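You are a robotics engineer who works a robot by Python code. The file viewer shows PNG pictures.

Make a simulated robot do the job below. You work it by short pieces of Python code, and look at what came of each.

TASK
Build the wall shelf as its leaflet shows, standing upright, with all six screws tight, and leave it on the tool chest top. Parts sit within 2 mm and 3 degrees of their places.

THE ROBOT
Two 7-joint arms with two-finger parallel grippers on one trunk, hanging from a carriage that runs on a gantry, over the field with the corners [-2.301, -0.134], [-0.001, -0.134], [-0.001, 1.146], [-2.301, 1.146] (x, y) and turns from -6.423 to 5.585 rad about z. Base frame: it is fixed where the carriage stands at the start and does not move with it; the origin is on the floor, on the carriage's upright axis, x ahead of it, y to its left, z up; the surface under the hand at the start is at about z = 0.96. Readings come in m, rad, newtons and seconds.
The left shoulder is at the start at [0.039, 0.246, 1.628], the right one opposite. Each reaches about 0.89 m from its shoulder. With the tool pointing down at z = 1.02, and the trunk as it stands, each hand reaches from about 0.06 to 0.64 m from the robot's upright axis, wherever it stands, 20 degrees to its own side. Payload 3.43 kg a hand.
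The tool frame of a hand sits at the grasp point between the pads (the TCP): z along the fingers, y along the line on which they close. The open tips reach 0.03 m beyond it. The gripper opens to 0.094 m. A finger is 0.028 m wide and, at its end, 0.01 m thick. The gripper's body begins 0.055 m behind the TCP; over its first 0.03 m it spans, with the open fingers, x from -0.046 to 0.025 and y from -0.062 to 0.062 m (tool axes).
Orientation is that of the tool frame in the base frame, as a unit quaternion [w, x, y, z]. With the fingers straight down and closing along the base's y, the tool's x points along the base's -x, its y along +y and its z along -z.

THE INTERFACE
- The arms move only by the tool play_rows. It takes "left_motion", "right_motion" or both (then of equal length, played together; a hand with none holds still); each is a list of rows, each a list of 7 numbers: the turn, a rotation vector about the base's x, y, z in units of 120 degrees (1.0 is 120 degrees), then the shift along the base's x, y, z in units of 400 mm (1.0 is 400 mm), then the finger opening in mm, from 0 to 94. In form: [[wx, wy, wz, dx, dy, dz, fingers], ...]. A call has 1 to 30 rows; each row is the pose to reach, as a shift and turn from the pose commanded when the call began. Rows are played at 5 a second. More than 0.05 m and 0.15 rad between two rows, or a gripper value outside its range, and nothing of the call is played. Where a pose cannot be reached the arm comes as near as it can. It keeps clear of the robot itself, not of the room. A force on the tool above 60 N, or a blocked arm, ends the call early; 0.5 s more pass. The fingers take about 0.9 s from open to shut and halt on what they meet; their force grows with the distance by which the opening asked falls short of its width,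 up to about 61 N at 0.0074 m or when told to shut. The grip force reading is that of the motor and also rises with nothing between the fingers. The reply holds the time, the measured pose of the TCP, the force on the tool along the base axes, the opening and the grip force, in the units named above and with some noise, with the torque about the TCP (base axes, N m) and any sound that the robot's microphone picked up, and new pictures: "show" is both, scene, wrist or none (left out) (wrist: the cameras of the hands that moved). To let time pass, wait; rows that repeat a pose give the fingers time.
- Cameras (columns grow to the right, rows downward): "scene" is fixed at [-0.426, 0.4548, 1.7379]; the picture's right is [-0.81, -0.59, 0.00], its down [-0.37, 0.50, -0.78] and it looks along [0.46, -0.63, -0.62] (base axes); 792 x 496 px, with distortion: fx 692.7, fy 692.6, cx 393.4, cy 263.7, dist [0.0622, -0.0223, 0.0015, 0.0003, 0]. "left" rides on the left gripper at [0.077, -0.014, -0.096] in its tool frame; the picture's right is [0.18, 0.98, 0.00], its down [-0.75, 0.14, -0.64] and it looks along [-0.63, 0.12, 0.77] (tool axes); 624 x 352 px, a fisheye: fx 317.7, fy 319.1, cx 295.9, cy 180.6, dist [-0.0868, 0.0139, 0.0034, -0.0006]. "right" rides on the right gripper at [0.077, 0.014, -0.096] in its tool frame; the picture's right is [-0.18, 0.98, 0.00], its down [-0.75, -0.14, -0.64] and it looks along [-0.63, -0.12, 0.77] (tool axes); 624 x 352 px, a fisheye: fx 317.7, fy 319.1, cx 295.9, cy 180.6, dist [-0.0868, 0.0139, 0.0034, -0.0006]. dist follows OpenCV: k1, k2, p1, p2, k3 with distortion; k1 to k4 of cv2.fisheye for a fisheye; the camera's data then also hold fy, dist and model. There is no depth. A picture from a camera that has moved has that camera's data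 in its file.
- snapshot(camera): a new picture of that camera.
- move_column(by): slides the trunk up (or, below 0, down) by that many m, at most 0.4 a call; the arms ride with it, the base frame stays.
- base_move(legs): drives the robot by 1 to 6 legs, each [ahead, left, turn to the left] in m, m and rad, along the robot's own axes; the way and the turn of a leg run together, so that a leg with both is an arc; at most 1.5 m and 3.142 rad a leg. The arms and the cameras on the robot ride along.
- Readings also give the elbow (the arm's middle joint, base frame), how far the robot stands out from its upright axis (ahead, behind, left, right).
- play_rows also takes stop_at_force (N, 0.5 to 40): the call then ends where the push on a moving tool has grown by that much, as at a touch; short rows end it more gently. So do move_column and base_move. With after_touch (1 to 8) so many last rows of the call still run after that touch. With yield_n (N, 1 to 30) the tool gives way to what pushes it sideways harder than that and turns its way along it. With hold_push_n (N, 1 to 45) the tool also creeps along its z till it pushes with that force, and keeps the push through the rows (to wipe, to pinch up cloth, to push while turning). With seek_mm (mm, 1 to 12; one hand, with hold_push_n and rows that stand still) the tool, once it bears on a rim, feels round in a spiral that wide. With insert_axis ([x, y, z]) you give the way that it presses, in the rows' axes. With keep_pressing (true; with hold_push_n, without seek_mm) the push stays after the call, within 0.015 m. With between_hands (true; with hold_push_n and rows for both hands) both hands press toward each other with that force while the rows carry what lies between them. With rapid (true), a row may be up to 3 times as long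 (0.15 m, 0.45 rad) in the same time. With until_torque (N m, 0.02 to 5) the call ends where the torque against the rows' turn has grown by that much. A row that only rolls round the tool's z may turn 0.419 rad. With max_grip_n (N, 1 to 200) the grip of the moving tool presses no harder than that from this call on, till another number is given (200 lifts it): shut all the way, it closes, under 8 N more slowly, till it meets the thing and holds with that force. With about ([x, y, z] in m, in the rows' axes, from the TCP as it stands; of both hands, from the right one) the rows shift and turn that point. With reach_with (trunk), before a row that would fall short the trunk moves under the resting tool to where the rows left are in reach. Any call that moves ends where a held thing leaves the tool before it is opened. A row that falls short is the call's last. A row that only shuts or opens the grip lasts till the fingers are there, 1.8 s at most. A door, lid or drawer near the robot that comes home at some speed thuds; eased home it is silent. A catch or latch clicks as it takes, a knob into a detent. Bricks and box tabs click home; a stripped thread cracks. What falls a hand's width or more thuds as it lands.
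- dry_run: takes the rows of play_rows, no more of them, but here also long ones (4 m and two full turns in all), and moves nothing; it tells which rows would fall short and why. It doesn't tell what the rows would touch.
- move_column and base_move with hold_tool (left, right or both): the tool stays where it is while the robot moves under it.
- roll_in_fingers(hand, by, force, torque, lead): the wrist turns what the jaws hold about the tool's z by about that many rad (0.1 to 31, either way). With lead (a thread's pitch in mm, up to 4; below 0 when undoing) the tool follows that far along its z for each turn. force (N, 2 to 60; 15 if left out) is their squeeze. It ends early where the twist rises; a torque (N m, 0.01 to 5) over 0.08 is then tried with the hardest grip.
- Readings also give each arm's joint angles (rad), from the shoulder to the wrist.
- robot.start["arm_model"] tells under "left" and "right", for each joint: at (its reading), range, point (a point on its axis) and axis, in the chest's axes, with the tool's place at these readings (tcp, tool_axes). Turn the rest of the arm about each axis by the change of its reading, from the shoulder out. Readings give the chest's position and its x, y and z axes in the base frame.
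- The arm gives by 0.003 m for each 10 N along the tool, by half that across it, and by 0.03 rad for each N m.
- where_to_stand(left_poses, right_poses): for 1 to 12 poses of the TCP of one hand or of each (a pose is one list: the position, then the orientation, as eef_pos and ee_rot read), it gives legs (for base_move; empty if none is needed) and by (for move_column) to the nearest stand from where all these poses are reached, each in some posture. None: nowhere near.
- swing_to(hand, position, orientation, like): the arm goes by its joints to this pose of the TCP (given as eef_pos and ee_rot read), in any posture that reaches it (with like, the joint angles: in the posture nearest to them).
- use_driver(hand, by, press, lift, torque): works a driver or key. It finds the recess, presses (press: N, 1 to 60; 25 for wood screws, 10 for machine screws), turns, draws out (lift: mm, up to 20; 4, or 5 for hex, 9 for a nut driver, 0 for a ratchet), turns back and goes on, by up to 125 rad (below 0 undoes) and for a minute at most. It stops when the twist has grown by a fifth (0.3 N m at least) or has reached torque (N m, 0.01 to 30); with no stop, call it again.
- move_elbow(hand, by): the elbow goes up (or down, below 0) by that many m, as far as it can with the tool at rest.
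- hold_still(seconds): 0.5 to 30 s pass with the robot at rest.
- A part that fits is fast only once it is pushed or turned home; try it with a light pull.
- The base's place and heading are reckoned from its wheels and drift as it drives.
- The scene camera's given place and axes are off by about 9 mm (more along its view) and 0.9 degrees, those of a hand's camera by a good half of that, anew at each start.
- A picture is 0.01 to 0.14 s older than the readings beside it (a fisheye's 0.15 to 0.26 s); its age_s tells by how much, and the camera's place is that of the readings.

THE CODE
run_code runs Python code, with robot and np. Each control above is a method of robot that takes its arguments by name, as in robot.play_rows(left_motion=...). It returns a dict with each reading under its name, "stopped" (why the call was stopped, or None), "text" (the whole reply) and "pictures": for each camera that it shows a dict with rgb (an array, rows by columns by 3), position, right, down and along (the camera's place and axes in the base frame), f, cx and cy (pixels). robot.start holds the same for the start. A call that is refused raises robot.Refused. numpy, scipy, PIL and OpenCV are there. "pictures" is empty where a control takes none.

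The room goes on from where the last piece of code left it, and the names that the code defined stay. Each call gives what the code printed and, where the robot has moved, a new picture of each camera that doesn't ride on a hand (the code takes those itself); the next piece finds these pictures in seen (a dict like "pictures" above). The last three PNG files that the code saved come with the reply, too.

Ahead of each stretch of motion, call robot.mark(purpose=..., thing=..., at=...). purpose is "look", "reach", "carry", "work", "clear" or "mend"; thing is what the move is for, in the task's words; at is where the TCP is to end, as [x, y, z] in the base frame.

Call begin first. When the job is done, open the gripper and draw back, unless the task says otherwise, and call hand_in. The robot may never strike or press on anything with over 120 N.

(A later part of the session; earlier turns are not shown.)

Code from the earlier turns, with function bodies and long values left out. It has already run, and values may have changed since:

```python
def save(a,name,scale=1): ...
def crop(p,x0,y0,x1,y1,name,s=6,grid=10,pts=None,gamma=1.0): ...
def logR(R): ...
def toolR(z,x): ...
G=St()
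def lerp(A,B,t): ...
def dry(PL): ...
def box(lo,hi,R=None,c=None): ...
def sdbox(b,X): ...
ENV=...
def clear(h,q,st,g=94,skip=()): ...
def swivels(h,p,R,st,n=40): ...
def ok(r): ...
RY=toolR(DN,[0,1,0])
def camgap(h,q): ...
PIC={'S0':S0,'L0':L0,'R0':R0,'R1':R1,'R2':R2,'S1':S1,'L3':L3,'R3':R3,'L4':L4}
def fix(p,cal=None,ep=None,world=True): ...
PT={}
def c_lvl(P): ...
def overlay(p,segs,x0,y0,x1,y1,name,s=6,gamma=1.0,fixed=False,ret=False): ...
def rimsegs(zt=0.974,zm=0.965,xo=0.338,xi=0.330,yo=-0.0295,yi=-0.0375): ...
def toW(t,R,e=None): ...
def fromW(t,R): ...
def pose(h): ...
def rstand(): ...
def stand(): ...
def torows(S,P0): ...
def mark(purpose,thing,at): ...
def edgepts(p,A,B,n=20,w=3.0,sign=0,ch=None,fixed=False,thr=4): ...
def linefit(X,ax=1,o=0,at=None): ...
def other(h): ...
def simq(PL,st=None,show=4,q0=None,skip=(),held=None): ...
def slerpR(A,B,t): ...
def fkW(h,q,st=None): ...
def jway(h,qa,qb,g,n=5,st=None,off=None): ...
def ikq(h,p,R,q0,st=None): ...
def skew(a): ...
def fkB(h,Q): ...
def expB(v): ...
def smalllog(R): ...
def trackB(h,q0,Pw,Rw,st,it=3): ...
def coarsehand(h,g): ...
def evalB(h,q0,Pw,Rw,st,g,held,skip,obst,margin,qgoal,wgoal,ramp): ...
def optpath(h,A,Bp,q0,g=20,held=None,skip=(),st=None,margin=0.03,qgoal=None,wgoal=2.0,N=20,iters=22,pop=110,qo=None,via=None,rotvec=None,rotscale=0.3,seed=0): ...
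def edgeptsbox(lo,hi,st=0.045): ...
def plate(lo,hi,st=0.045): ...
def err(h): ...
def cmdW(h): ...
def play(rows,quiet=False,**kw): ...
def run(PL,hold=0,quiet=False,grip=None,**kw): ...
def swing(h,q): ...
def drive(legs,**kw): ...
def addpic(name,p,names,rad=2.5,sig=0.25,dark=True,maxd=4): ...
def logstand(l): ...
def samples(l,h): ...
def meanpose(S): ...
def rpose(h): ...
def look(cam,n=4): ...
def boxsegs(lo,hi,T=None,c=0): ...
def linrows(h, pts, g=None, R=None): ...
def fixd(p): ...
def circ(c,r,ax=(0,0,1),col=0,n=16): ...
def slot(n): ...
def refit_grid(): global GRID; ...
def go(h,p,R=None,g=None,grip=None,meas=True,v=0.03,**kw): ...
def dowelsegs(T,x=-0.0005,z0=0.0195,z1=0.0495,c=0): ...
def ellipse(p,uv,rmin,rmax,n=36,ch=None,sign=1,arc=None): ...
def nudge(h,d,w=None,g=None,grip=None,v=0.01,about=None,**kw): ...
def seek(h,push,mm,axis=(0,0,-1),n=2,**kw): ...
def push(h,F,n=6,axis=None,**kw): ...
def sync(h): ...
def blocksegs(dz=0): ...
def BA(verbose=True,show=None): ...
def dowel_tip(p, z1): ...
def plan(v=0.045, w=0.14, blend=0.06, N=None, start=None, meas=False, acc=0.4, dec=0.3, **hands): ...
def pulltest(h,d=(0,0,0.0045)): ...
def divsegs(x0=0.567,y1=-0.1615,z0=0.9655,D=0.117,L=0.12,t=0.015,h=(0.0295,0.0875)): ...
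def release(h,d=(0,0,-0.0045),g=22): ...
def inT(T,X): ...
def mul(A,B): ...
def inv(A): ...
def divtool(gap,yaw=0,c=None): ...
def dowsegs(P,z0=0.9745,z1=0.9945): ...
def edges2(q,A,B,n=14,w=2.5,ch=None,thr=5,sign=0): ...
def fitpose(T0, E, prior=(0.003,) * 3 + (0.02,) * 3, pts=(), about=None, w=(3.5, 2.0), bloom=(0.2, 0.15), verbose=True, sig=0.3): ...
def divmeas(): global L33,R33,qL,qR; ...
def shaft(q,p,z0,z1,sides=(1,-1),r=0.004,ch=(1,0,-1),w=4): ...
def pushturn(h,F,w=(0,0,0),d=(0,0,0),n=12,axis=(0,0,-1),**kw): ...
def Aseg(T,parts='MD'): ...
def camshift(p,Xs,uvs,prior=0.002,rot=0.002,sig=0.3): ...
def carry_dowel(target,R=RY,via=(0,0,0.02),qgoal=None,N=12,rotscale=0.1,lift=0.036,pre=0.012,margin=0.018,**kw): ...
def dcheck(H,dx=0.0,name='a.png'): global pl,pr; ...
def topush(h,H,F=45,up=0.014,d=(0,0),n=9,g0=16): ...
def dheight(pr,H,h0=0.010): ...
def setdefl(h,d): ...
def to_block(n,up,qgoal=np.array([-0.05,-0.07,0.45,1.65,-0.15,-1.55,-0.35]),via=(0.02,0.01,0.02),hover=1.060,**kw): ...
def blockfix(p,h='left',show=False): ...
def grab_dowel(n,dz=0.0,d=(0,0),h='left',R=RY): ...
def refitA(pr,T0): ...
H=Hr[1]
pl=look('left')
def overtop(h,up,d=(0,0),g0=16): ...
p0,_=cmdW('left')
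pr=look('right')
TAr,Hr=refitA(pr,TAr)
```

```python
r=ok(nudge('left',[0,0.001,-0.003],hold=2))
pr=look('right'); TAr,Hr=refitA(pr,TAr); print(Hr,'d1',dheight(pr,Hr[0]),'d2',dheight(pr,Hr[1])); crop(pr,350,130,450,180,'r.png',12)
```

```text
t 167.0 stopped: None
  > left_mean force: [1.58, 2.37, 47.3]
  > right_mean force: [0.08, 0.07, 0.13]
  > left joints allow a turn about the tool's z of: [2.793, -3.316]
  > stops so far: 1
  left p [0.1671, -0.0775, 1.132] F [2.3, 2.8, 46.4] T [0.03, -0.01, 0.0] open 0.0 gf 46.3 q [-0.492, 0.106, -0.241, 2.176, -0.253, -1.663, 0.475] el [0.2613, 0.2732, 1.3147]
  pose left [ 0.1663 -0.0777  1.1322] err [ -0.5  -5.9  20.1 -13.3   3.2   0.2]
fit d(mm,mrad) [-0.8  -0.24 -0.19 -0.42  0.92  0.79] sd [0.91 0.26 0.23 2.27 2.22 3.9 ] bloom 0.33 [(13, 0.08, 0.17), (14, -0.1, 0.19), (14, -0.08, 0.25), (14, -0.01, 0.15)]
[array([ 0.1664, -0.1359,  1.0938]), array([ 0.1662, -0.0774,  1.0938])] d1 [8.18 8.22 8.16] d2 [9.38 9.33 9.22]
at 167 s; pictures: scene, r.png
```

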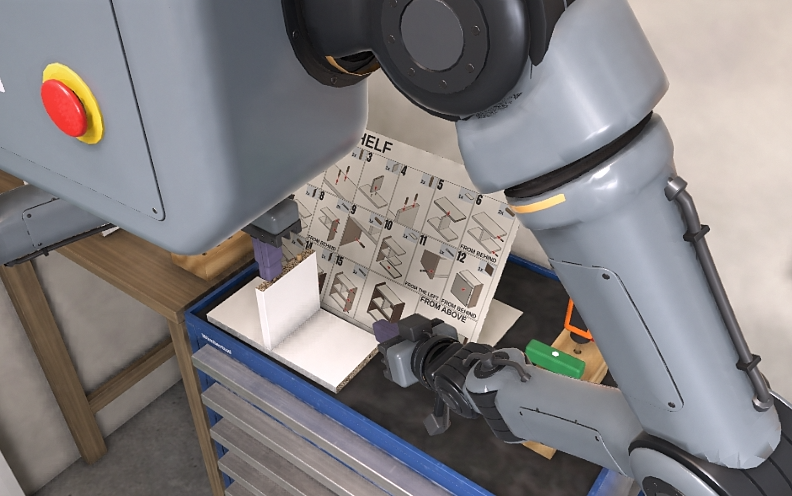

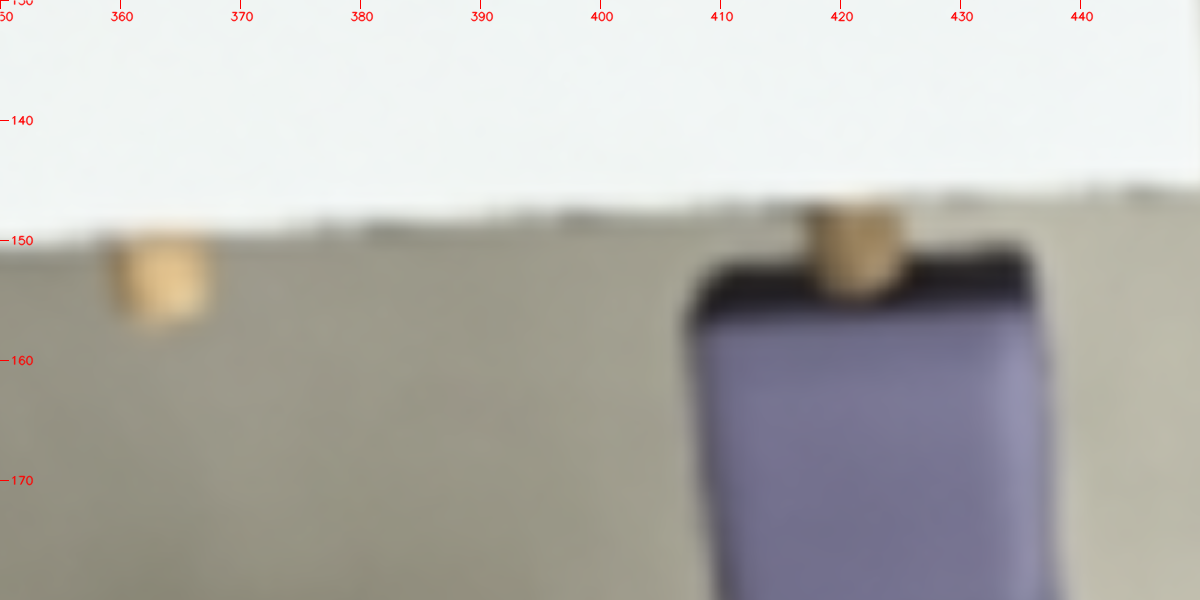

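```python
ENV.pop('d1',None); ENV['dow']=box([0.158,-0.167,0.90],[0.176,-0.046,1.104])
RYm=toolR([0,0,-1],[0,-1,0]); RPa=toolR([0,-1,0],[-1,0,0]); RPb=toolR([0,-1,0],[1,0,0])
def showsw(h,p,R,st=None,n=60,skip=(),g=30):
    st=st or stand()
    for q,mg,el in swivels(h,np.array(p),R,st,n): 
        k,d,_=clear(h,q,st,g,skip); print('  ',q.round(2),'mg %.2f'%mg,el.round(2),'cg %.3f'%camgap(h,q),k,round(d,3))
for nm,p,R in [('rack RY',[0.6285,-0.19,1.0955],RY),('rack RY up',[0.6285,-0.19,1.17],RY),('rack RYm',[0.6285,-0.19,1.0955],RYm),('place a',[0.135,-0.035,1.115],RPa),('place b',[0.135,-0.035,1.115],RPb)]:
    print(nm); showsw('left',p,R,skip=('rack','dow'),n=30)
print([ (k,PT[k].round(4)) for k in PT if k[0] not in 's' and not k[:1] in 'abc'][:60]); print(list(PIC.keys()))
```

```text
rack RY
   [ 0.6   0.25  0.94  0.9   1.27 -1.21 -2.2 ] mg 0.20 [ 0.36 -0.06  1.37] cg 0.174 comb 0.06
   [ 0.27  0.25  0.75  1.18  0.35 -1.55 -1.17] mg 0.46 [0.35 0.03 1.32] cg 0.117 comb 0.06
   [ 0.45  0.26  0.75  1.    1.07 -1.43 -1.88] mg 0.40 [ 0.35 -0.02  1.35] cg 0.155 comb 0.06
   [ 1.05  0.26  1.78  0.93  1.21 -0.36 -2.79] mg 0.21 [ 0.37 -0.13  1.46] cg 0.192 comb 0.06
   [ 0.24  0.28  0.83  1.19 -0.27 -1.55 -0.64] mg 0.45 [0.36 0.05 1.32] cg 0.094 comb 0.06
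   [ 0.24  0.35  0.86  1.12 -0.72 -1.52 -0.23] mg 0.49 [0.38 0.05 1.33] cg 0.088 comb 0.06
   [ 0.24  0.49  0.76  0.98 -1.13 -1.39  0.22] mg 0.34 [0.42 0.05 1.35] cg 0.103 comb 0.06
   [ 0.23  0.66  0.46  0.89 -1.3  -1.1   0.56] mg 0.17 [0.46 0.06 1.38] cg 0.129 comb 0.06
   [ 0.24  0.8   0.16  0.88 -1.32 -0.83  0.76] mg 0.15 [0.49 0.06 1.41] cg 0.150 comb 0.06
   [ 0.37  1.04 -0.5   0.94 -1.2  -0.35  1.06] mg 0.26 [0.53 0.06 1.46] cg 0.176 comb 0.06
   [ 1.1   1.18 -1.87  1.09 -0.82  0.16  1.53] mg 0.64 [0.55 0.01 1.55] cg 0.182 comb 0.06
rack RY up
   [ 0.24  0.27  0.74  1.4   0.19 -1.77 -1.  ] mg 0.24 [0.36 0.05 1.32] cg 0.096 back 0.125
   [ 0.4   0.29  1.08  1.25 -1.11 -1.82 -0.03] mg 0.19 [0.37 0.01 1.34] cg 0.065 back 0.124
   [ 0.23  0.31  0.64  1.37  0.55 -1.77 -1.27] mg 0.23 [0.37 0.05 1.33] cg 0.109 back 0.124
   [ 0.25  0.35  0.55  1.32  0.82 -1.79 -1.48] mg 0.22 [0.38 0.04 1.33] cg 0.117 back 0.124
   [ 0.27  0.4   0.47  1.25  1.08 -1.81 -1.68] mg 0.19 [0.39 0.03 1.34] cg 0.123 back 0.125
   [ 0.32  1.16 -0.39  1.15 -1.37 -0.34  1.23] mg 0.10 [0.55 0.08 1.5 ] cg 0.173 back 0.125
   [ 0.5   1.26 -0.75  1.2  -1.25 -0.17  1.32] mg 0.21 [0.56 0.07 1.53] cg 0.180 back 0.125
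rack RYm
   [ 0.97  0.24  1.63  0.91  1.26 -0.51  0.45] mg 0.21 [ 0.36 -0.12  1.44] cg 0.163 comb 0.06
   [ 0.6   0.25  0.94  0.9   1.27 -1.2   0.94] mg 0.20 [ 0.36 -0.06  1.37] cg 0.140 comb 0.06
   [ 0.29  0.25  0.73  1.17  0.47 -1.55  1.87] mg 0.46 [0.35 0.03 1.33] cg 0.164 comb 0.06
   [ 0.4   0.26  0.73  1.04  0.96 -1.47  1.38] mg 0.50 [ 0.35 -0.01  1.34] cg 0.147 comb 0.06
   [ 0.24  0.26  0.81  1.2  -0.07 -1.56  2.34] mg 0.45 [0.35 0.04 1.32] cg 0.177 comb 0.06
   [ 1.26  0.35  2.18  1.03  1.   -0.01  0.06] mg 0.39 [ 0.39 -0.15  1.52] cg 0.183 comb 0.06
   [ 0.3   0.97 -0.28  0.91 -1.25 -0.49 -2.17] mg 0.21 [0.52 0.06 1.45] cg 0.187 comb 0.06
   [ 0.48  1.1  -0.77  0.97 -1.14 -0.21 -1.97] mg 0.33 [0.54 0.05 1.48] cg 0.185 comb 0.06
   [ 0.66  1.16 -1.13  1.01 -1.04 -0.06 -1.85] mg 0.42 [0.54 0.04 1.51] cg 0.184 comb 0.06
   [ 0.87  1.18 -1.49  1.05 -0.94  0.06 -1.73] mg 0.53 [0.55 0.03 1.53] cg 0.183 comb 0.06
   [ 1.04  1.18 -1.78  1.08 -0.85  0.13 -1.64] mg 0.61 [0.55 0.02 1.54] cg 0.184 comb 0.06
place a
   [-0.89 -0.33  0.14  1.61 -0.54  0.77  1.07] mg 0.07 [0.13 0.36 1.4 ] cg 0.182 rimF 0.096
   [-0.9  -0.14 -0.13  1.64 -0.1   0.81  1.31] mg 0.25 [0.18 0.38 1.4 ] cg 0.175 rimF 0.096
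   [-0.86  0.02 -0.35  1.63  0.3   0.8   1.53] mg 0.29 [0.23 0.37 1.38] cg 0.169 rimF 0.096
   [-0.56  0.32 -0.96  1.51  1.15  0.57  1.99] mg 0.31 [0.32 0.3  1.34] cg 0.166 rimF 0.096
   [-0.4   0.38 -1.23  1.45  1.4   0.41  2.1 ] mg 0.07 [0.34 0.26 1.32] cg 0.171 rimF 0.096
place b
   [-0.88 -0.37  0.19  1.6  -0.62  0.75 -2.12] mg 0.03 [0.12 0.36 1.4 ] cg 0.163 rimF 0.096
   [-0.9  -0.13 -0.14  1.64 -0.08  0.81 -1.82] mg 0.25 [0.18 0.38 1.4 ] cg 0.169 rimF 0.096
   [-0.8   0.12 -0.51  1.61  0.56  0.77 -1.46] mg 0.35 [0.26 0.36 1.37] cg 0.180 rimF 0.096
   [-0.7   0.23 -0.72  1.57  0.87  0.69 -1.3 ] mg 0.45 [0.29 0.34 1.36] cg 0.185 rimF 0.096
   [-0.5   0.35 -1.06  1.49  1.25  0.51 -1.1 ] mg 0.22 [0.33 0.29 1.33] cg 0.189 rimF 0.096
[('mh_up', array([ 0.5115, -0.221 ,  1.0541])), ('mh_lo', array([ 0.5113, -0.2211,  0.9961])), ('lf_bl', array([ 0.3121, -0.179 ,  0.9652])), ('rim_fl', array([ 0.3357, -0.0313,  0.9676])), ('lf_base', array([-0.1082, -0.3681,  0.9607])), ('m_pb', array([ 0.5107, -0.0867,  0.9659])), ('g1', array([ 0.0021, -0.1797,  0.9724])), ('g2', array([ 0.103 , -0.1809,  0.9728])), ('g3', array([-0.0978, -0.2216,  1.0462])), ('g4', array([ 0.0032, -0.2227,  1.0463])), ('g5', array([ 0.1032, -0.2241,  1.0469])), ('g6', array([-0.0327, -0.2231,  1.0478])), ('g7', array([ 0.0355, -0.2243,  1.0486])), ('g8', array([-0.0324, -0.266 ,  1.1209])), ('g9', array([ 0.0347, -0.2676,  1.1227])), ('g10', array([-0.0987, -0.2661,  1.1228])), ('g11', array([-0.0327, -0.3105,  1.1971])), ('m_mt', array([ 0.5266, -0.3545,  1.0827])), ('g12', array([ 0.0345, -0.3109,  1.1973])), ('g13', array([ 0.1007, -0.3128,  1.1983])), ('lf_tr', array([-0.1077, -0.3253,  1.2242])), ('rim_br', array([-0.3388, -0.487 ,  0.9677])), ('lf_tl', array([ 0.3134, -0.33  ,  1.2243])), ('d_pt',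 array([ 0.5815, -0.1621,  1.0821])), ('m_pt', array([ 0.526 , -0.0865,  1.0828])), ('h1', array([ 0.1683, -0.1448,  0.9743])), ('h2', array([ 0.1687, -0.0869,  0.9743])), ('hb0', array([ 0.422 , -0.1292,  1.0063])), ('h2b', array([ 0.1677, -0.0828,  0.9743]))]
['S0', 'L0', 'R0', 'R1', 'R2', 'S1', 'L3', 'R3', 'L4', 'L5', 'L6', 'R9', 'L9', 'S9', 'L10', 'L13', 'L12', 'L24', 'R23', 'S23', 'L30']
at 167 s; pictures: none, as the robot has not moved
```

```python
up=np.array([0.167,-0.076,1.155]); ph=np.array([0.6285,-0.252,1.150]); q1=ikq('left',up,RY,G.r['left_joint angles'])
mid=optpath('left',(up,RY),(ph,RY),q1,34,None,margin=0.03,qgoal=np.array([0.3,0.27,0.76,1.2,0.1,-1.7,-0.9]),wgoal=1.0,N=14,via=(0.02,0.02,0.0),rotscale=0.15)
PL=plan(left=[(up,RY,None,0.01)]+[m+(34 if i>3 else None,) for i,m in enumerate(mid)]); simq(PL,show=2); dry(PL)
```

```text
opt cost 3.30 min clear 0.035 q end [ 0.38  0.33  0.72  1.15 -0.21 -1.64 -0.61]
left
  1 [ 0.171 -0.077  1.154] e0.000 mg0.27 [-0.5   0.07 -0.21  2.23 -0.25 -1.74  0.43] el[0.25 0.27 1.32] dow 0.020 oth0.17 cg0.085 
  3 [ 0.254 -0.104  1.157] e0.000 mg0.29 [-0.47 -0.04  0.06  2.23 -0.24 -1.71  0.11] el[0.23 0.26 1.31] dow 0.068 oth0.23 cg0.076 
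  5 [ 0.332 -0.136  1.156] e0.000 mg0.26 [-0.32 -0.14  0.33  2.13 -0.22 -1.71 -0.2 ] el[0.2  0.21 1.3 ] leaf 0.103 oth0.30 cg0.073 
  7 [ 0.405 -0.169  1.155] e0.000 mg0.26 [-0.11 -0.14  0.55  1.97 -0.21 -1.74 -0.41] el[0.21 0.15 1.29] leaf 0.097 oth0.30 cg0.074 
  9 [ 0.488 -0.2    1.156] e0.000 mg0.25 [ 0.09 -0.02  0.7   1.75 -0.21 -1.76 -0.54] el[0.26 0.08 1.29] block 0.105 oth0.33 cg0.077 
  11 [ 0.57  -0.23   1.154] e0.000 mg0.29 [ 0.25  0.17  0.75  1.45 -0.22 -1.72 -0.59] el[0.32 0.04 1.31] rack 0.034 oth0.38 cg0.081 
  13 [ 0.621 -0.249  1.151] e0.000 mg0.35 [ 0.36  0.31  0.73  1.19 -0.21 -1.66 -0.61] el[0.37 0.01 1.34] rack 0.023 oth0.38 cg0.086 
  14 [ 0.628 -0.252  1.15 ] e0.000 mg0.36 [ 0.38  0.33  0.72  1.15 -0.21 -1.64 -0.61] el[0.38 0.01 1.34] rack 0.022 oth0.38 cg0.087 
15 rows; dry: every row is in reach
at 167 s; pictures: scene
```

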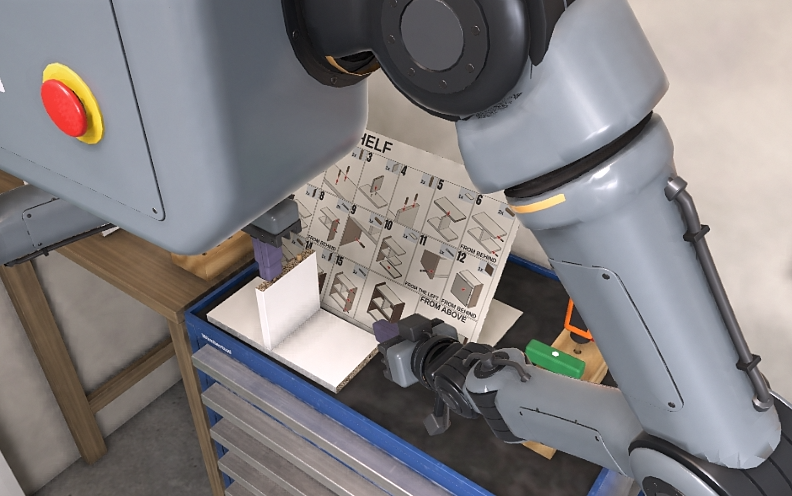

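```python
mark('reach','top board',[0.6285,-0.252,1.062])
r=ok(run(PL,hold=2)); pl=look('left'); pr=look('right'); ps=look('scene'); PIC['L40']=pl
rk=boxsegs([0.621,-0.357,0.9655],[0.636,-0.087,1.0955],None,0)+boxsegs([0.676,-0.37,0.9655],[0.691,-0.07,1.0955],None,1)+boxsegs([0.731,-0.357,0.9655],[0.746,-0.087,1.0955],None,2)
overlay(pl,rk,0,0,624,352,'l.png',2.4); crop(pl,300,0,624,300,'a.png',4,grid=20,gamma=0.8)
TAr,Hr=refitA(pr,TAr); print(Hr,'d1',dheight(pr,Hr[0]),'d2',dheight(pr,Hr[1]))
```

```text
t 170.5 stopped: None
  > left_mean force: [0.3, -0.15, 0.31]
  > right_mean force: [-0.03, -0.34, -0.44]
  > left joints allow a turn about the tool's z of: [3.84, -6.283]
  > stops so far: 1
  left p [0.6297, -0.2509, 1.1511] F [-0.5, -0.5, 0.6] T [0.03, -0.01, 0.0] open 0.0339 gf 0.0 q [0.38, 0.33, 0.724, 1.148, -0.19, -1.646, -0.632] el [0.3757, 0.0073, 1.3458]
  pose left [ 0.6292 -0.2526  1.1511] err [ 0.7 -0.6  1.1 -5.   3.   1. ]
fit d(mm,mrad) [-0.69  0.83 -0.22 -0.6  -0.57 -1.9 ] sd [0.78 0.24 0.22 2.22 1.99 4.64] bloom 0.25 [(13, 0.12, 0.23), (14, -0.04, 0.17), (14, -0.0, 0.25), (14, 0.03, 0.13)]
[array([ 0.1656, -0.135 ,  1.0936]), array([ 0.1655, -0.0765,  1.0935])] d1 [8.58 8.64 8.38] d2 [8.48 8.59 8.51]
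at 171 s; pictures: scene, l.png, a.png
```

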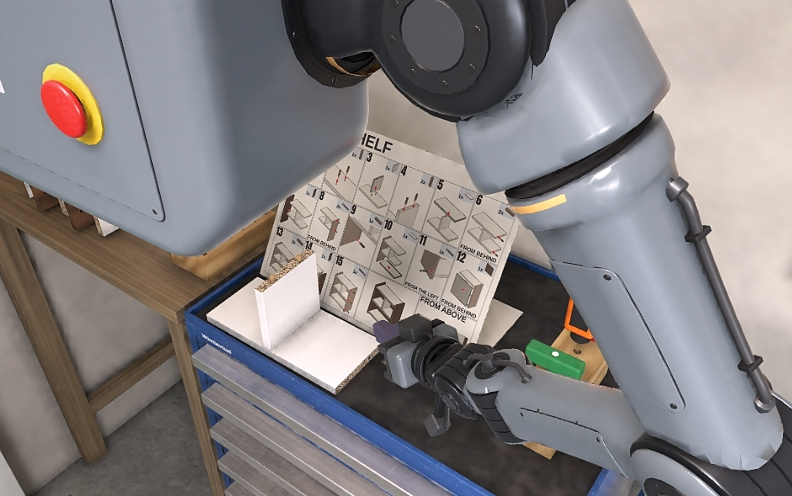

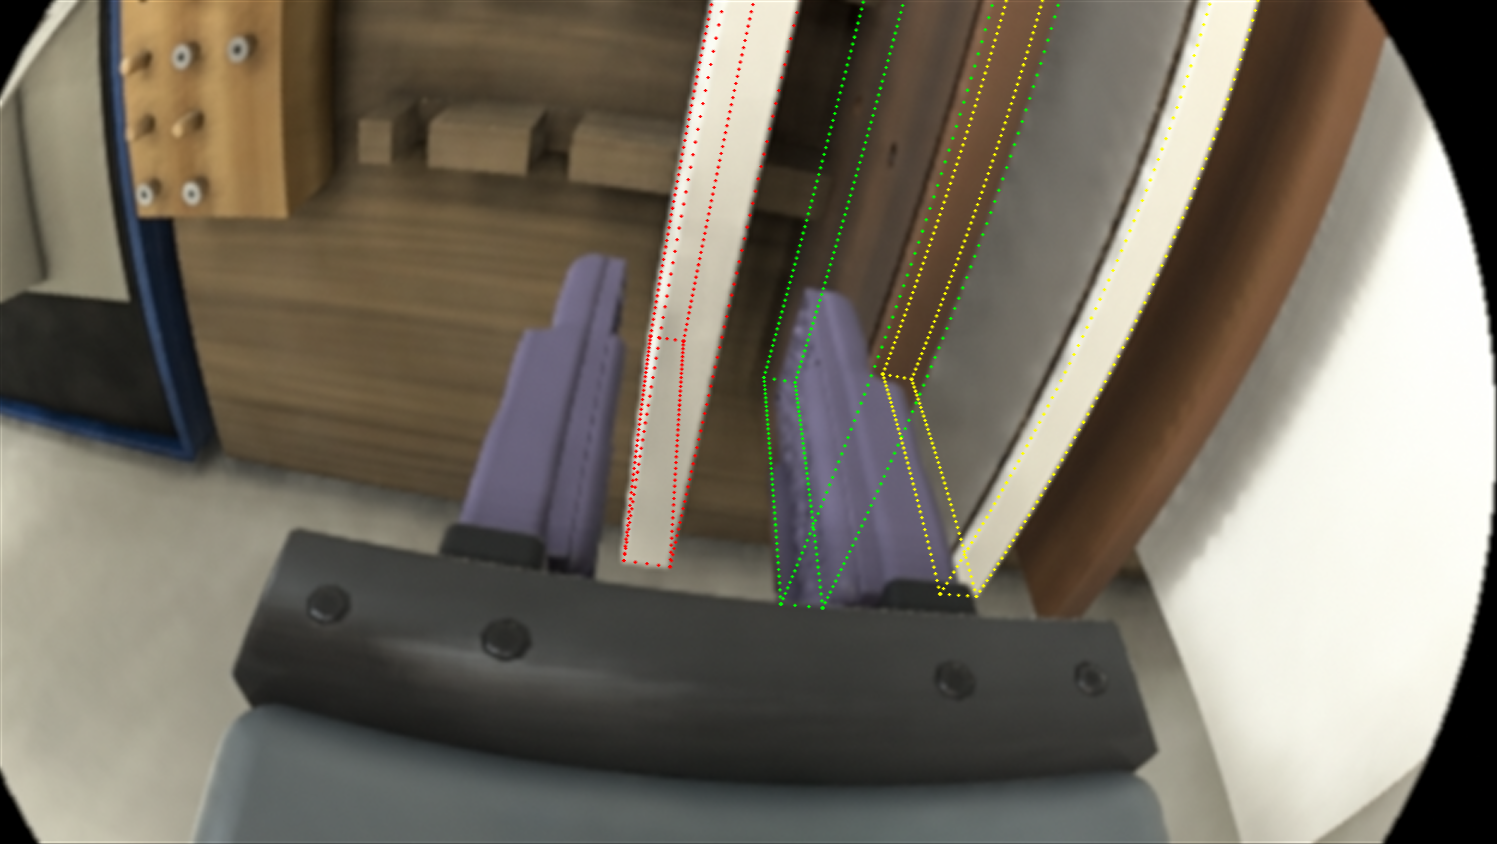

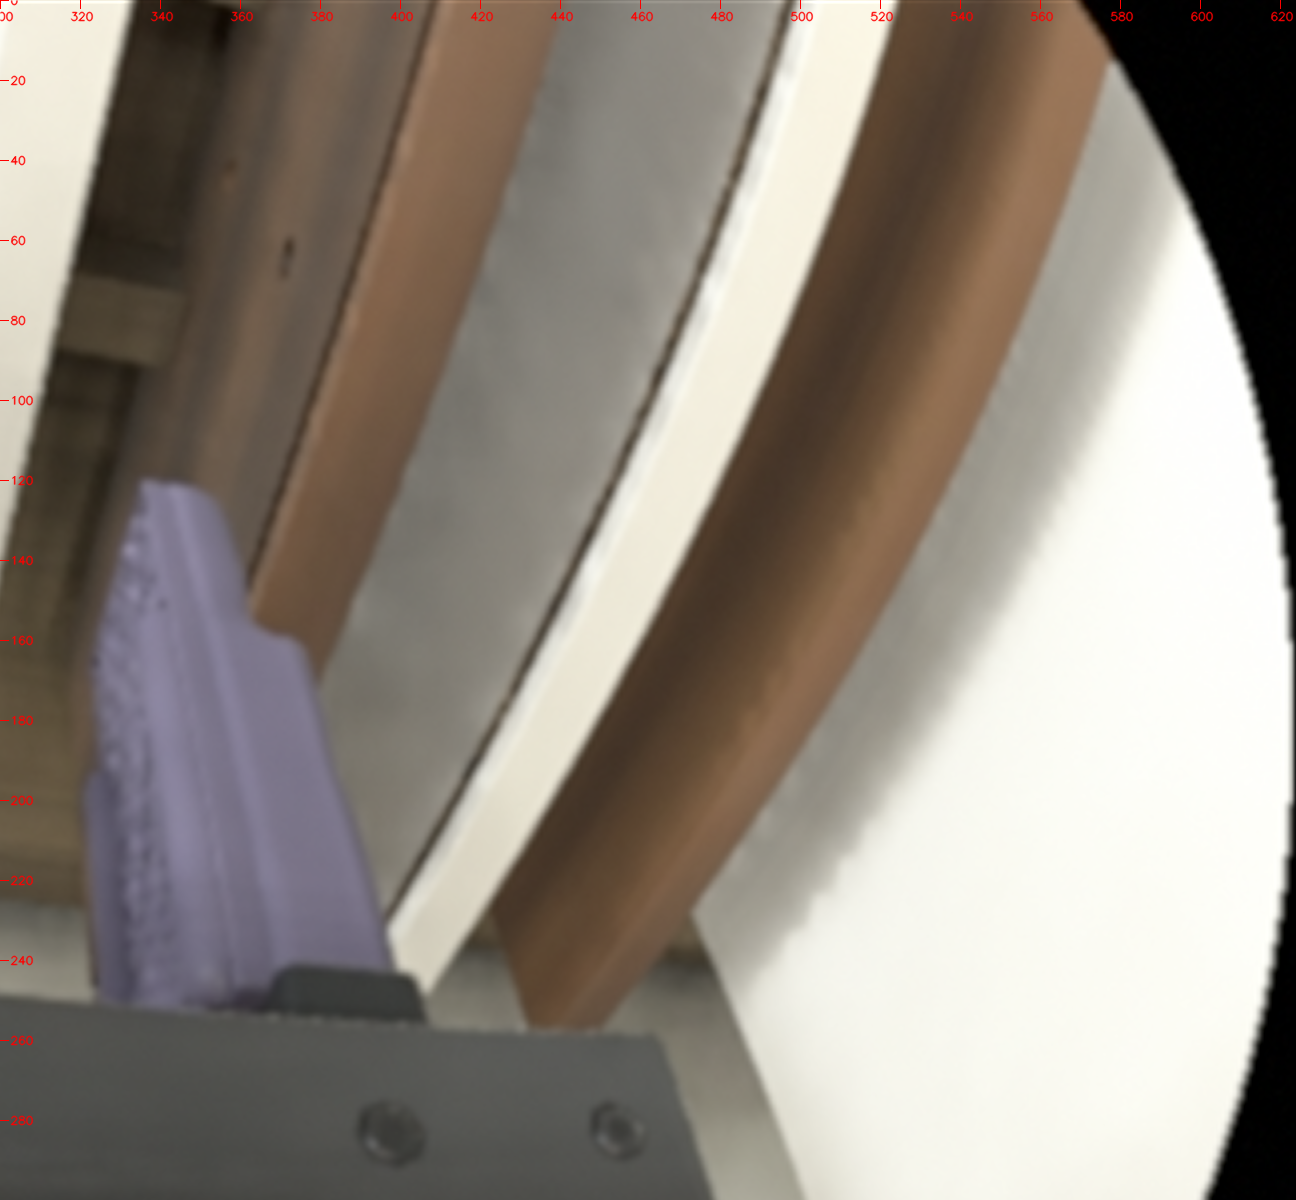

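```python
ql=fix(pl)
# top board frame = assembly axes, origin at its underside's centre line / front edge
RTrack=np.array([[0,-1,0],[0,0,1],[-1,0,0]],float).T; print(RTrack,np.linalg.det(RTrack))
TT0=(np.array([0.636,-0.222,0.9655]),RTrack)   # x along length, y from front edge, z from underside (0..0.015)
E=[(ql,[-0.02,.130,0],[.13,.130,0]),(ql,[.135,.130,0.003],[.135,.130,0.012],{'n':5}),(ql,[-0.04,0.0,0.015],[0.0,0.0,0.015])]
TT0=fitpose(TT0,E[:2],prior=(0.003,0.003,0.0005,0.003,0.005,0.01),about=(0,0.13,0)); print(TT0[0],logR(TT0[1]@RTrack.T))
pg=np.array([TT0[0][0]-0.0075,TT0[0][1]-0.030,1.062])
r=ok(go('left',pg,RY,32,grip=0,v=0.03)); Tg=pose('left'); print(Tg[0])
pl=look('left'); overlay(pl,boxsegs([-.135,0,0],[.135,.130,.015],TT0),0,0,624,352,'l.png',2.4)
```

```text
[[ 0.  0. -1.]
 [-1.  0.  0.]
 [ 0.  1.  0.]] 1.0
fit d(mm,mrad) [-0.26 -0.92  0.03 -0.11 -0.01 -2.53] sd [0.19 0.81 0.49 2.98 4.98 2.58] bloom 0.20 [(14, 0.0, 0.1), (5, 0.02, 0.12)]
[ 0.6357 -0.2229  0.9655] [-0.0001 -0.     -0.0025]
t 172.3 stopped: None
  > left joints allow a turn about the tool's z of: [3.491, -6.109]
  > stops so far: 1
  left p [0.628, -0.2527, 1.063] F [0.9, 0.4, 0.0] T [-0.11, -0.03, 0.01] open 0.019 gf 60.7 q [0.405, 0.38, 0.651, 0.826, -0.159, -1.372, -0.621] el [0.3895, 0.0016, 1.3521]
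  pose left [ 0.6271 -0.2536  1.0634] err [-0.4 -1.3  2.5 -2.6  2.1  1. ]
[ 0.6271 -0.2536  1.0634]
at 172 s; pictures: scene, l.png
```

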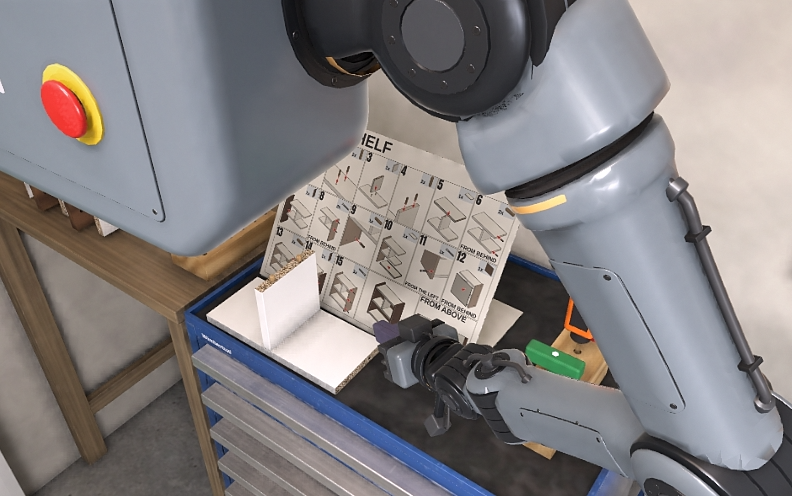

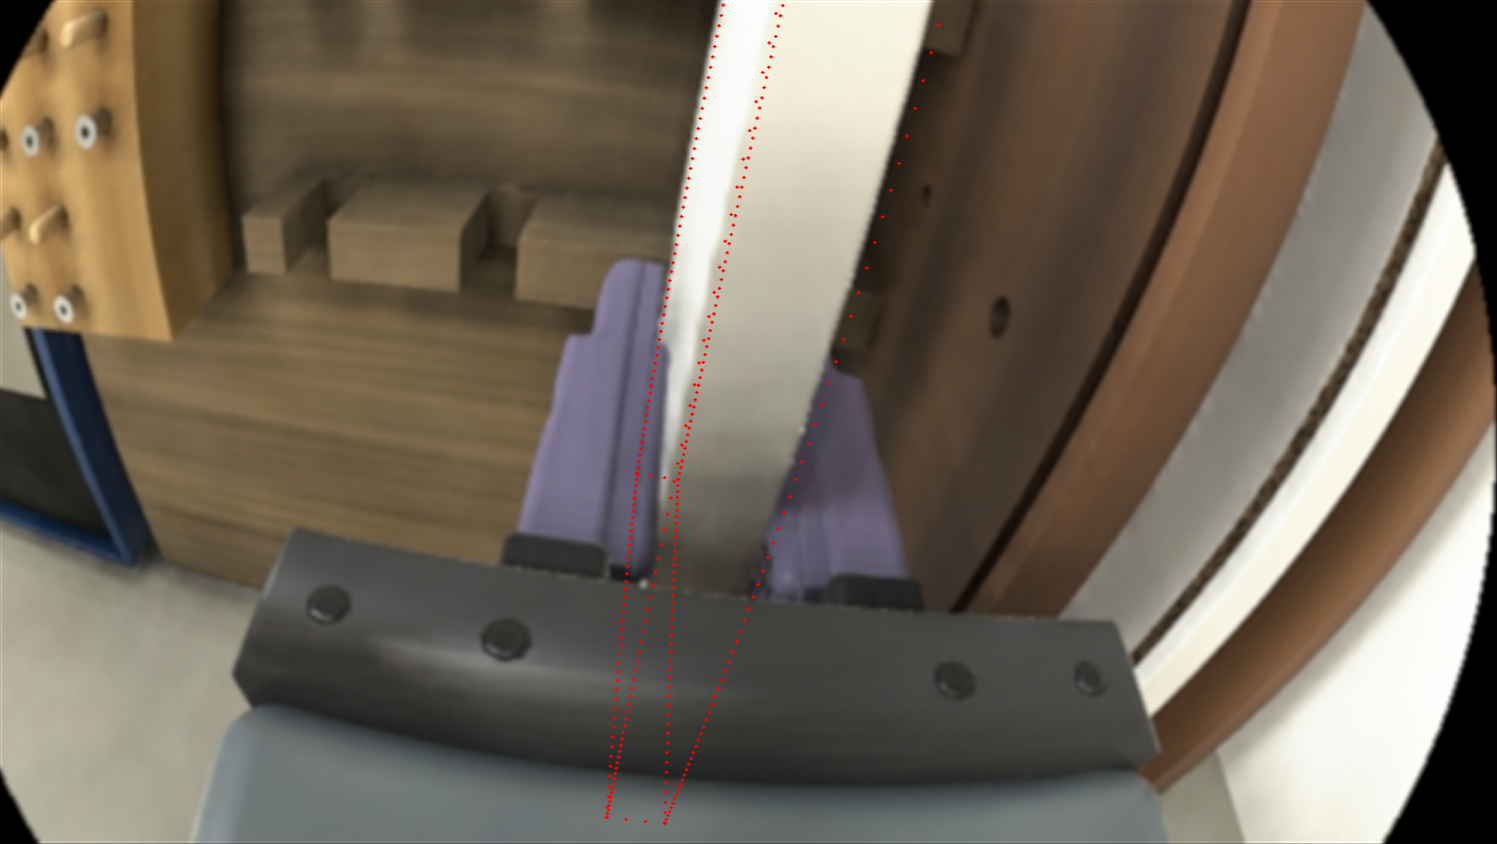

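```python
PIC['L41']=pl
HT=mul(inv(Tg),TT0); print(HT)
```

```text
(array([0.0304, 0.0085, 0.098 ]), array([[-1.    ,  0.0026,  0.0025],
       [-0.0025,  0.0009, -1.    ],
       [-0.0026, -1.    , -0.0009]]))
at 172 s; pictures: none, as the robot has not moved
```

```python
HT=(np.array([0.0304,0.0075,0.098]),np.array([[-1,0,0],[0,0,-1],[0,-1,0.]]))
ENV['rack']=box([0.674,-0.372,0.90],[0.803,-0.07,1.098]); ENV['comb']=box([0.495,-0.27,0.90],[0.84,-0.17,1.005])
def heldpts(H,lo,hi,st=0.045): return plate(lo,hi,st)@H[1].T+H[0]
G.held['left']=heldpts(HT,[-.135,0,0],[.135,.130,.015]); print(len(G.held['left']))
TA=(np.array([0.1662,-0.1645,0.9672]),np.eye(3))
Tgoal=mul(mul(TA,(np.array([0,0,0.1265+0.021]),np.eye(3))),inv(HT)); print(Tgoal)
p0,R0_=cmdW('left'); up=(p0+[0,0,0.056],R0_); q1=ikq('left',up[0],up[1],G.r['left_joint angles'])
pre=(Tgoal[0]+[0,0,0.025],Tgoal[1])
mid=optpath('left',up,pre,q1,19,G.held['left'],margin=0.025,qgoal=np.array([-0.8,0.12,-0.5,1.61,0.56,0.77,1.68]),wgoal=0.3,N=18,via=(0,0.03,0.04),rotscale=0.3,iters=28)
PL=plan(left=[(p0+[0,0,0.04],R0_,0,0.001,0.025),up+(0,0.012)]+mid[:-1]+[mid[-1]+(0,0.012),Tgoal+(0,0,0.02)],w=0.12)
simq(PL,show=2); dry(PL)
```

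```text
32
(array([ 0.1966, -0.0665,  1.1222]), array([[-1.,  0.,  0.],
       [ 0.,  0., -1.],
       [ 0., -1.,  0.]]))
opt cost 7.09 min clear 0.025 q end [-0.86  0.18 -0.34  1.79  0.4   0.65  1.67]
left
  1 [ 0.627 -0.252  1.098] e0.000 mg0.52 [ 0.38  0.35  0.68  0.98 -0.18 -1.49 -0.61] el[0.38 0.01 1.35] rack 0.023 oth0.38 cg0.098 | held comb -0.005
  3 [ 0.606 -0.25   1.141] e0.000 mg0.40 [ 0.31  0.24  0.73  1.27 -0.13 -1.61 -0.53] el[0.35 0.02 1.33] rack 0.053 oth0.38 cg0.087 | held comb 0.033
  5 [ 0.571 -0.246  1.174] e0.000 mg0.37 [ 0.23  0.12  0.72  1.55 -0.03 -1.64 -0.39] el[0.31 0.04 1.31] rack 0.095 oth0.38 cg0.081 | held rack 0.053
  7 [ 0.528 -0.239  1.202] e0.000 mg0.39 [ 0.1   0.04  0.62  1.8   0.08 -1.61 -0.19] el[0.28 0.08 1.3 ] rack 0.146 oth0.35 cg0.081 | held block 0.041
  9 [ 0.466 -0.226  1.219] e0.000 mg0.48 [-0.13  0.09  0.35  2.03  0.24 -1.53  0.15] el[0.28 0.15 1.29] leaf 0.124 oth0.35 cg0.091 | held block 0.041
  11 [ 0.406 -0.199  1.219] e0.000 mg0.32 [-0.39  0.34  0.01  2.2   0.49 -1.36  0.56] el[0.35 0.23 1.32] leaf 0.113 oth0.37 cg0.116 | held leaf 0.052
  13 [ 0.386 -0.174  1.221] e0.000 mg0.23 [-0.56  0.36 -0.08  2.28  0.62 -1.07  0.69] el[0.35 0.28 1.34] leaf 0.115 oth0.34 cg0.138 | held leaf 0.036
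  15 [ 0.375 -0.153  1.225] e0.000 mg0.19 [-0.73  0.3  -0.05  2.32  0.53 -0.75  0.89] el[0.33 0.33 1.37] leaf 0.127 oth0.33 cg0.160 | held leaf 0.027
  17 [ 0.361 -0.133  1.225] e0.000 mg0.21 [-0.86  0.28 -0.06  2.3   0.49 -0.42  1.08] el[0.32 0.37 1.39] dow 0.124 oth0.32 cg0.176 | held leaf 0.026
  19 [ 0.336 -0.115  1.218] e0.000 mg0.21 [-0.94  0.26 -0.1   2.23  0.47 -0.09  1.25] el[0.32 0.39 1.41] dow 0.104 oth0.29 cg0.183 | held dow 0.033
  21 [ 0.295 -0.096  1.2  ] e0.000 mg0.20 [-0.96  0.23 -0.17  2.11  0.44  0.21  1.41] el[0.3  0.39 1.41] dow 0.083 oth0.25 cg0.183 | held dow 0.030
  23 [ 0.242 -0.079  1.172] e0.000 mg0.23 [-0.92  0.19 -0.24  1.95  0.39  0.48  1.55] el[0.29 0.39 1.4 ] dow 0.053 oth0.21 cg0.177 | held dow 0.045
  25 [ 0.2   -0.068  1.147] e0.000 mg0.28 [-0.87  0.15 -0.29  1.8   0.34  0.65  1.64] el[0.27 0.38 1.39] dow 0.023 oth0.18 cg0.171 | held dow 0.035
  27 [ 0.197 -0.066  1.122] e0.000 mg0.33 [-0.82  0.13 -0.29  1.69  0.33  0.71  1.66] el[0.27 0.37 1.38] dow 0.007 oth0.18 cg0.168 | held dow 0.011
28 rows; dry: every row is in reach
at 172 s; pictures: scene
```

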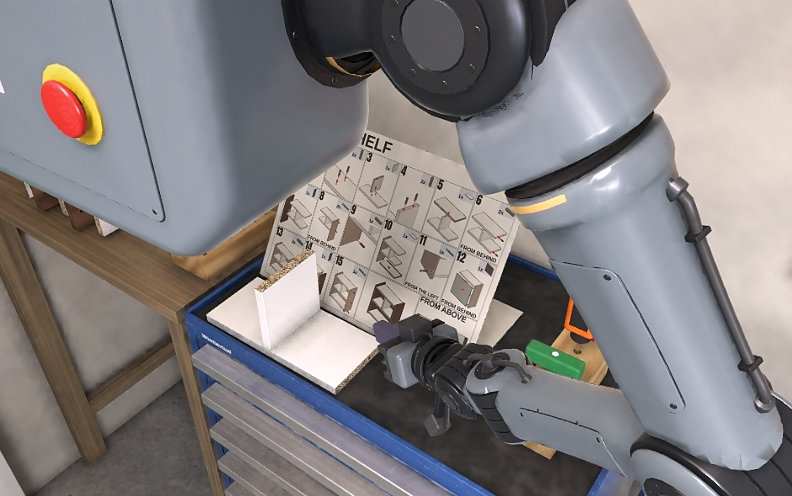

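```python
def dense(H,lo,hi,st=0.012):
    ax=[np.linspace(a,b,max(2,int(np.ceil((b-a)/st))+1)) for a,b in zip(lo,hi)]; X=np.stack(np.meshgrid(*ax),-1).reshape(-1,3); return X@H[1].T+H[0]
def heldclear(PL,h,X,skip=(),sub=2):
    P0,S=PL[h]; S=[P0]+S; out=[]
    for i in range(1,len(S)):
        best=(9,'')
        for t in np.linspace(0,1,sub+1)[1:]:
            p,R,_=lerp(S[i-1],S[i],t); W=X@R.T+p
            for k,b in ENV.items():
                if k not in skip: best=min(best,(sdbox(b,W).min(),k))
        out.append('%d:%s %.0f'%(i-1,best[1],best[0]*1000))
    print(' '.join(out))
heldclear(PL,'left',dense(HT,[-.135,0,0],[.135,.130,.015]))
```

```text
0:comb -36 1:comb -17 2:comb 7 3:comb 26 4:comb 38 5:comb 49 6:block 39 7:block 38 8:block 42 9:block 41 10:block 38 11:block 45 12:leaf 42 13:leaf 36 14:leaf 31 15:leaf 27 16:leaf 25 17:leaf 25 18:leaf 27 19:leaf 32 20:dow 21 21:dow 23 22:dow 31 23:dow 38 24:dow 40 25:dow 35 26:dow 18 27:dow 11
at 172 s; pictures: none, as the robot has not moved
```

```python
up2=(p0+[0,0,0.068],R0_)
PL=plan(left=[(p0+[0,0,0.045],R0_,0,0.001,0.025),up2+(0,0.010)]+mid[1:-1]+[mid[-1]+(0,0.012),Tgoal+(0,0,0.02)],w=0.12)
print([s[0].round(3) for s in PL['left'][1][:6]]); heldclear(PL,'left',dense(HT,[-.135,0,0],[.135,.130,.015]))
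mark('carry','top board',Tgoal[0]-[0,0,0.018])
r=ok(run(PL,hold=2)); pl=look('left'); pr=look('right'); ps=look('scene'); T=pose('left'); TT=mul(T,HT); print(TT[0],logR(TT[1]))
Tseg=lambda TT,c=2: boxsegs([-.135,0,0],[.135,.130,.015],TT,c)+sum([circ(TT[0]+TT[1]@np.array([0,y,0]),0.004,TT[1][:,2],3) for y in(0.02925,0.08775)],[])
overlay(pr,Tseg(TT),230,100,560,290,'r.png',4.5); overlay(ps,Tseg(TT)+Aseg(TA),175,195,395,400,'s.png',5); save(pl['rgb'],'l.png',2)
```

```text
[array([ 0.627, -0.252,  1.074]), array([ 0.627, -0.252,  1.098]), array([ 0.627, -0.252,  1.126]), array([ 0.61 , -0.25 ,  1.143]), array([ 0.593, -0.248,  1.157]), array([ 0.576, -0.246,  1.171])]
0:comb -35 1:comb -17 2:comb 9 3:comb 30 4:comb 40 5:comb 49 6:block 41 7:block 37 8:block 41 9:block 42 10:block 39 11:block 43 12:leaf 44 13:leaf 37 14:leaf 31 15:leaf 27 16:leaf 25 17:leaf 25 18:leaf 27 19:leaf 31 20:dow 21 21:dow 22 22:dow 30 23:dow 38 24:dow 40 25:dow 35 26:dow 19 27:dow 11
t 178.4 stopped: None
  > left_mean force: [-0.32, 0.0, -3.53]
  > right_mean force: [0.52, 0.29, -0.27]
  > left joints allow a turn about the tool's z of: [5.061, -1.571]
  > stops so far: 1
  left p [0.1963, -0.0683, 1.1234] F [0.0, -0.1, -3.2] T [0.11, -0.09, 0.01] open 0.0193 gf 60.9 q [-0.829, 0.108, -0.274, 1.7, 0.304, 0.703, 1.632] el [0.2556, 0.369, 1.3742]
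  pose left [ 0.1962 -0.0672  1.1232] err [-0.4 -0.7  1.   0.4 -5.   4.9]
[ 0.1663 -0.1653  1.1155] [ 0.0004 -0.005   0.0049]
at 178 s; pictures: scene, r.png, s.png, l.png
```

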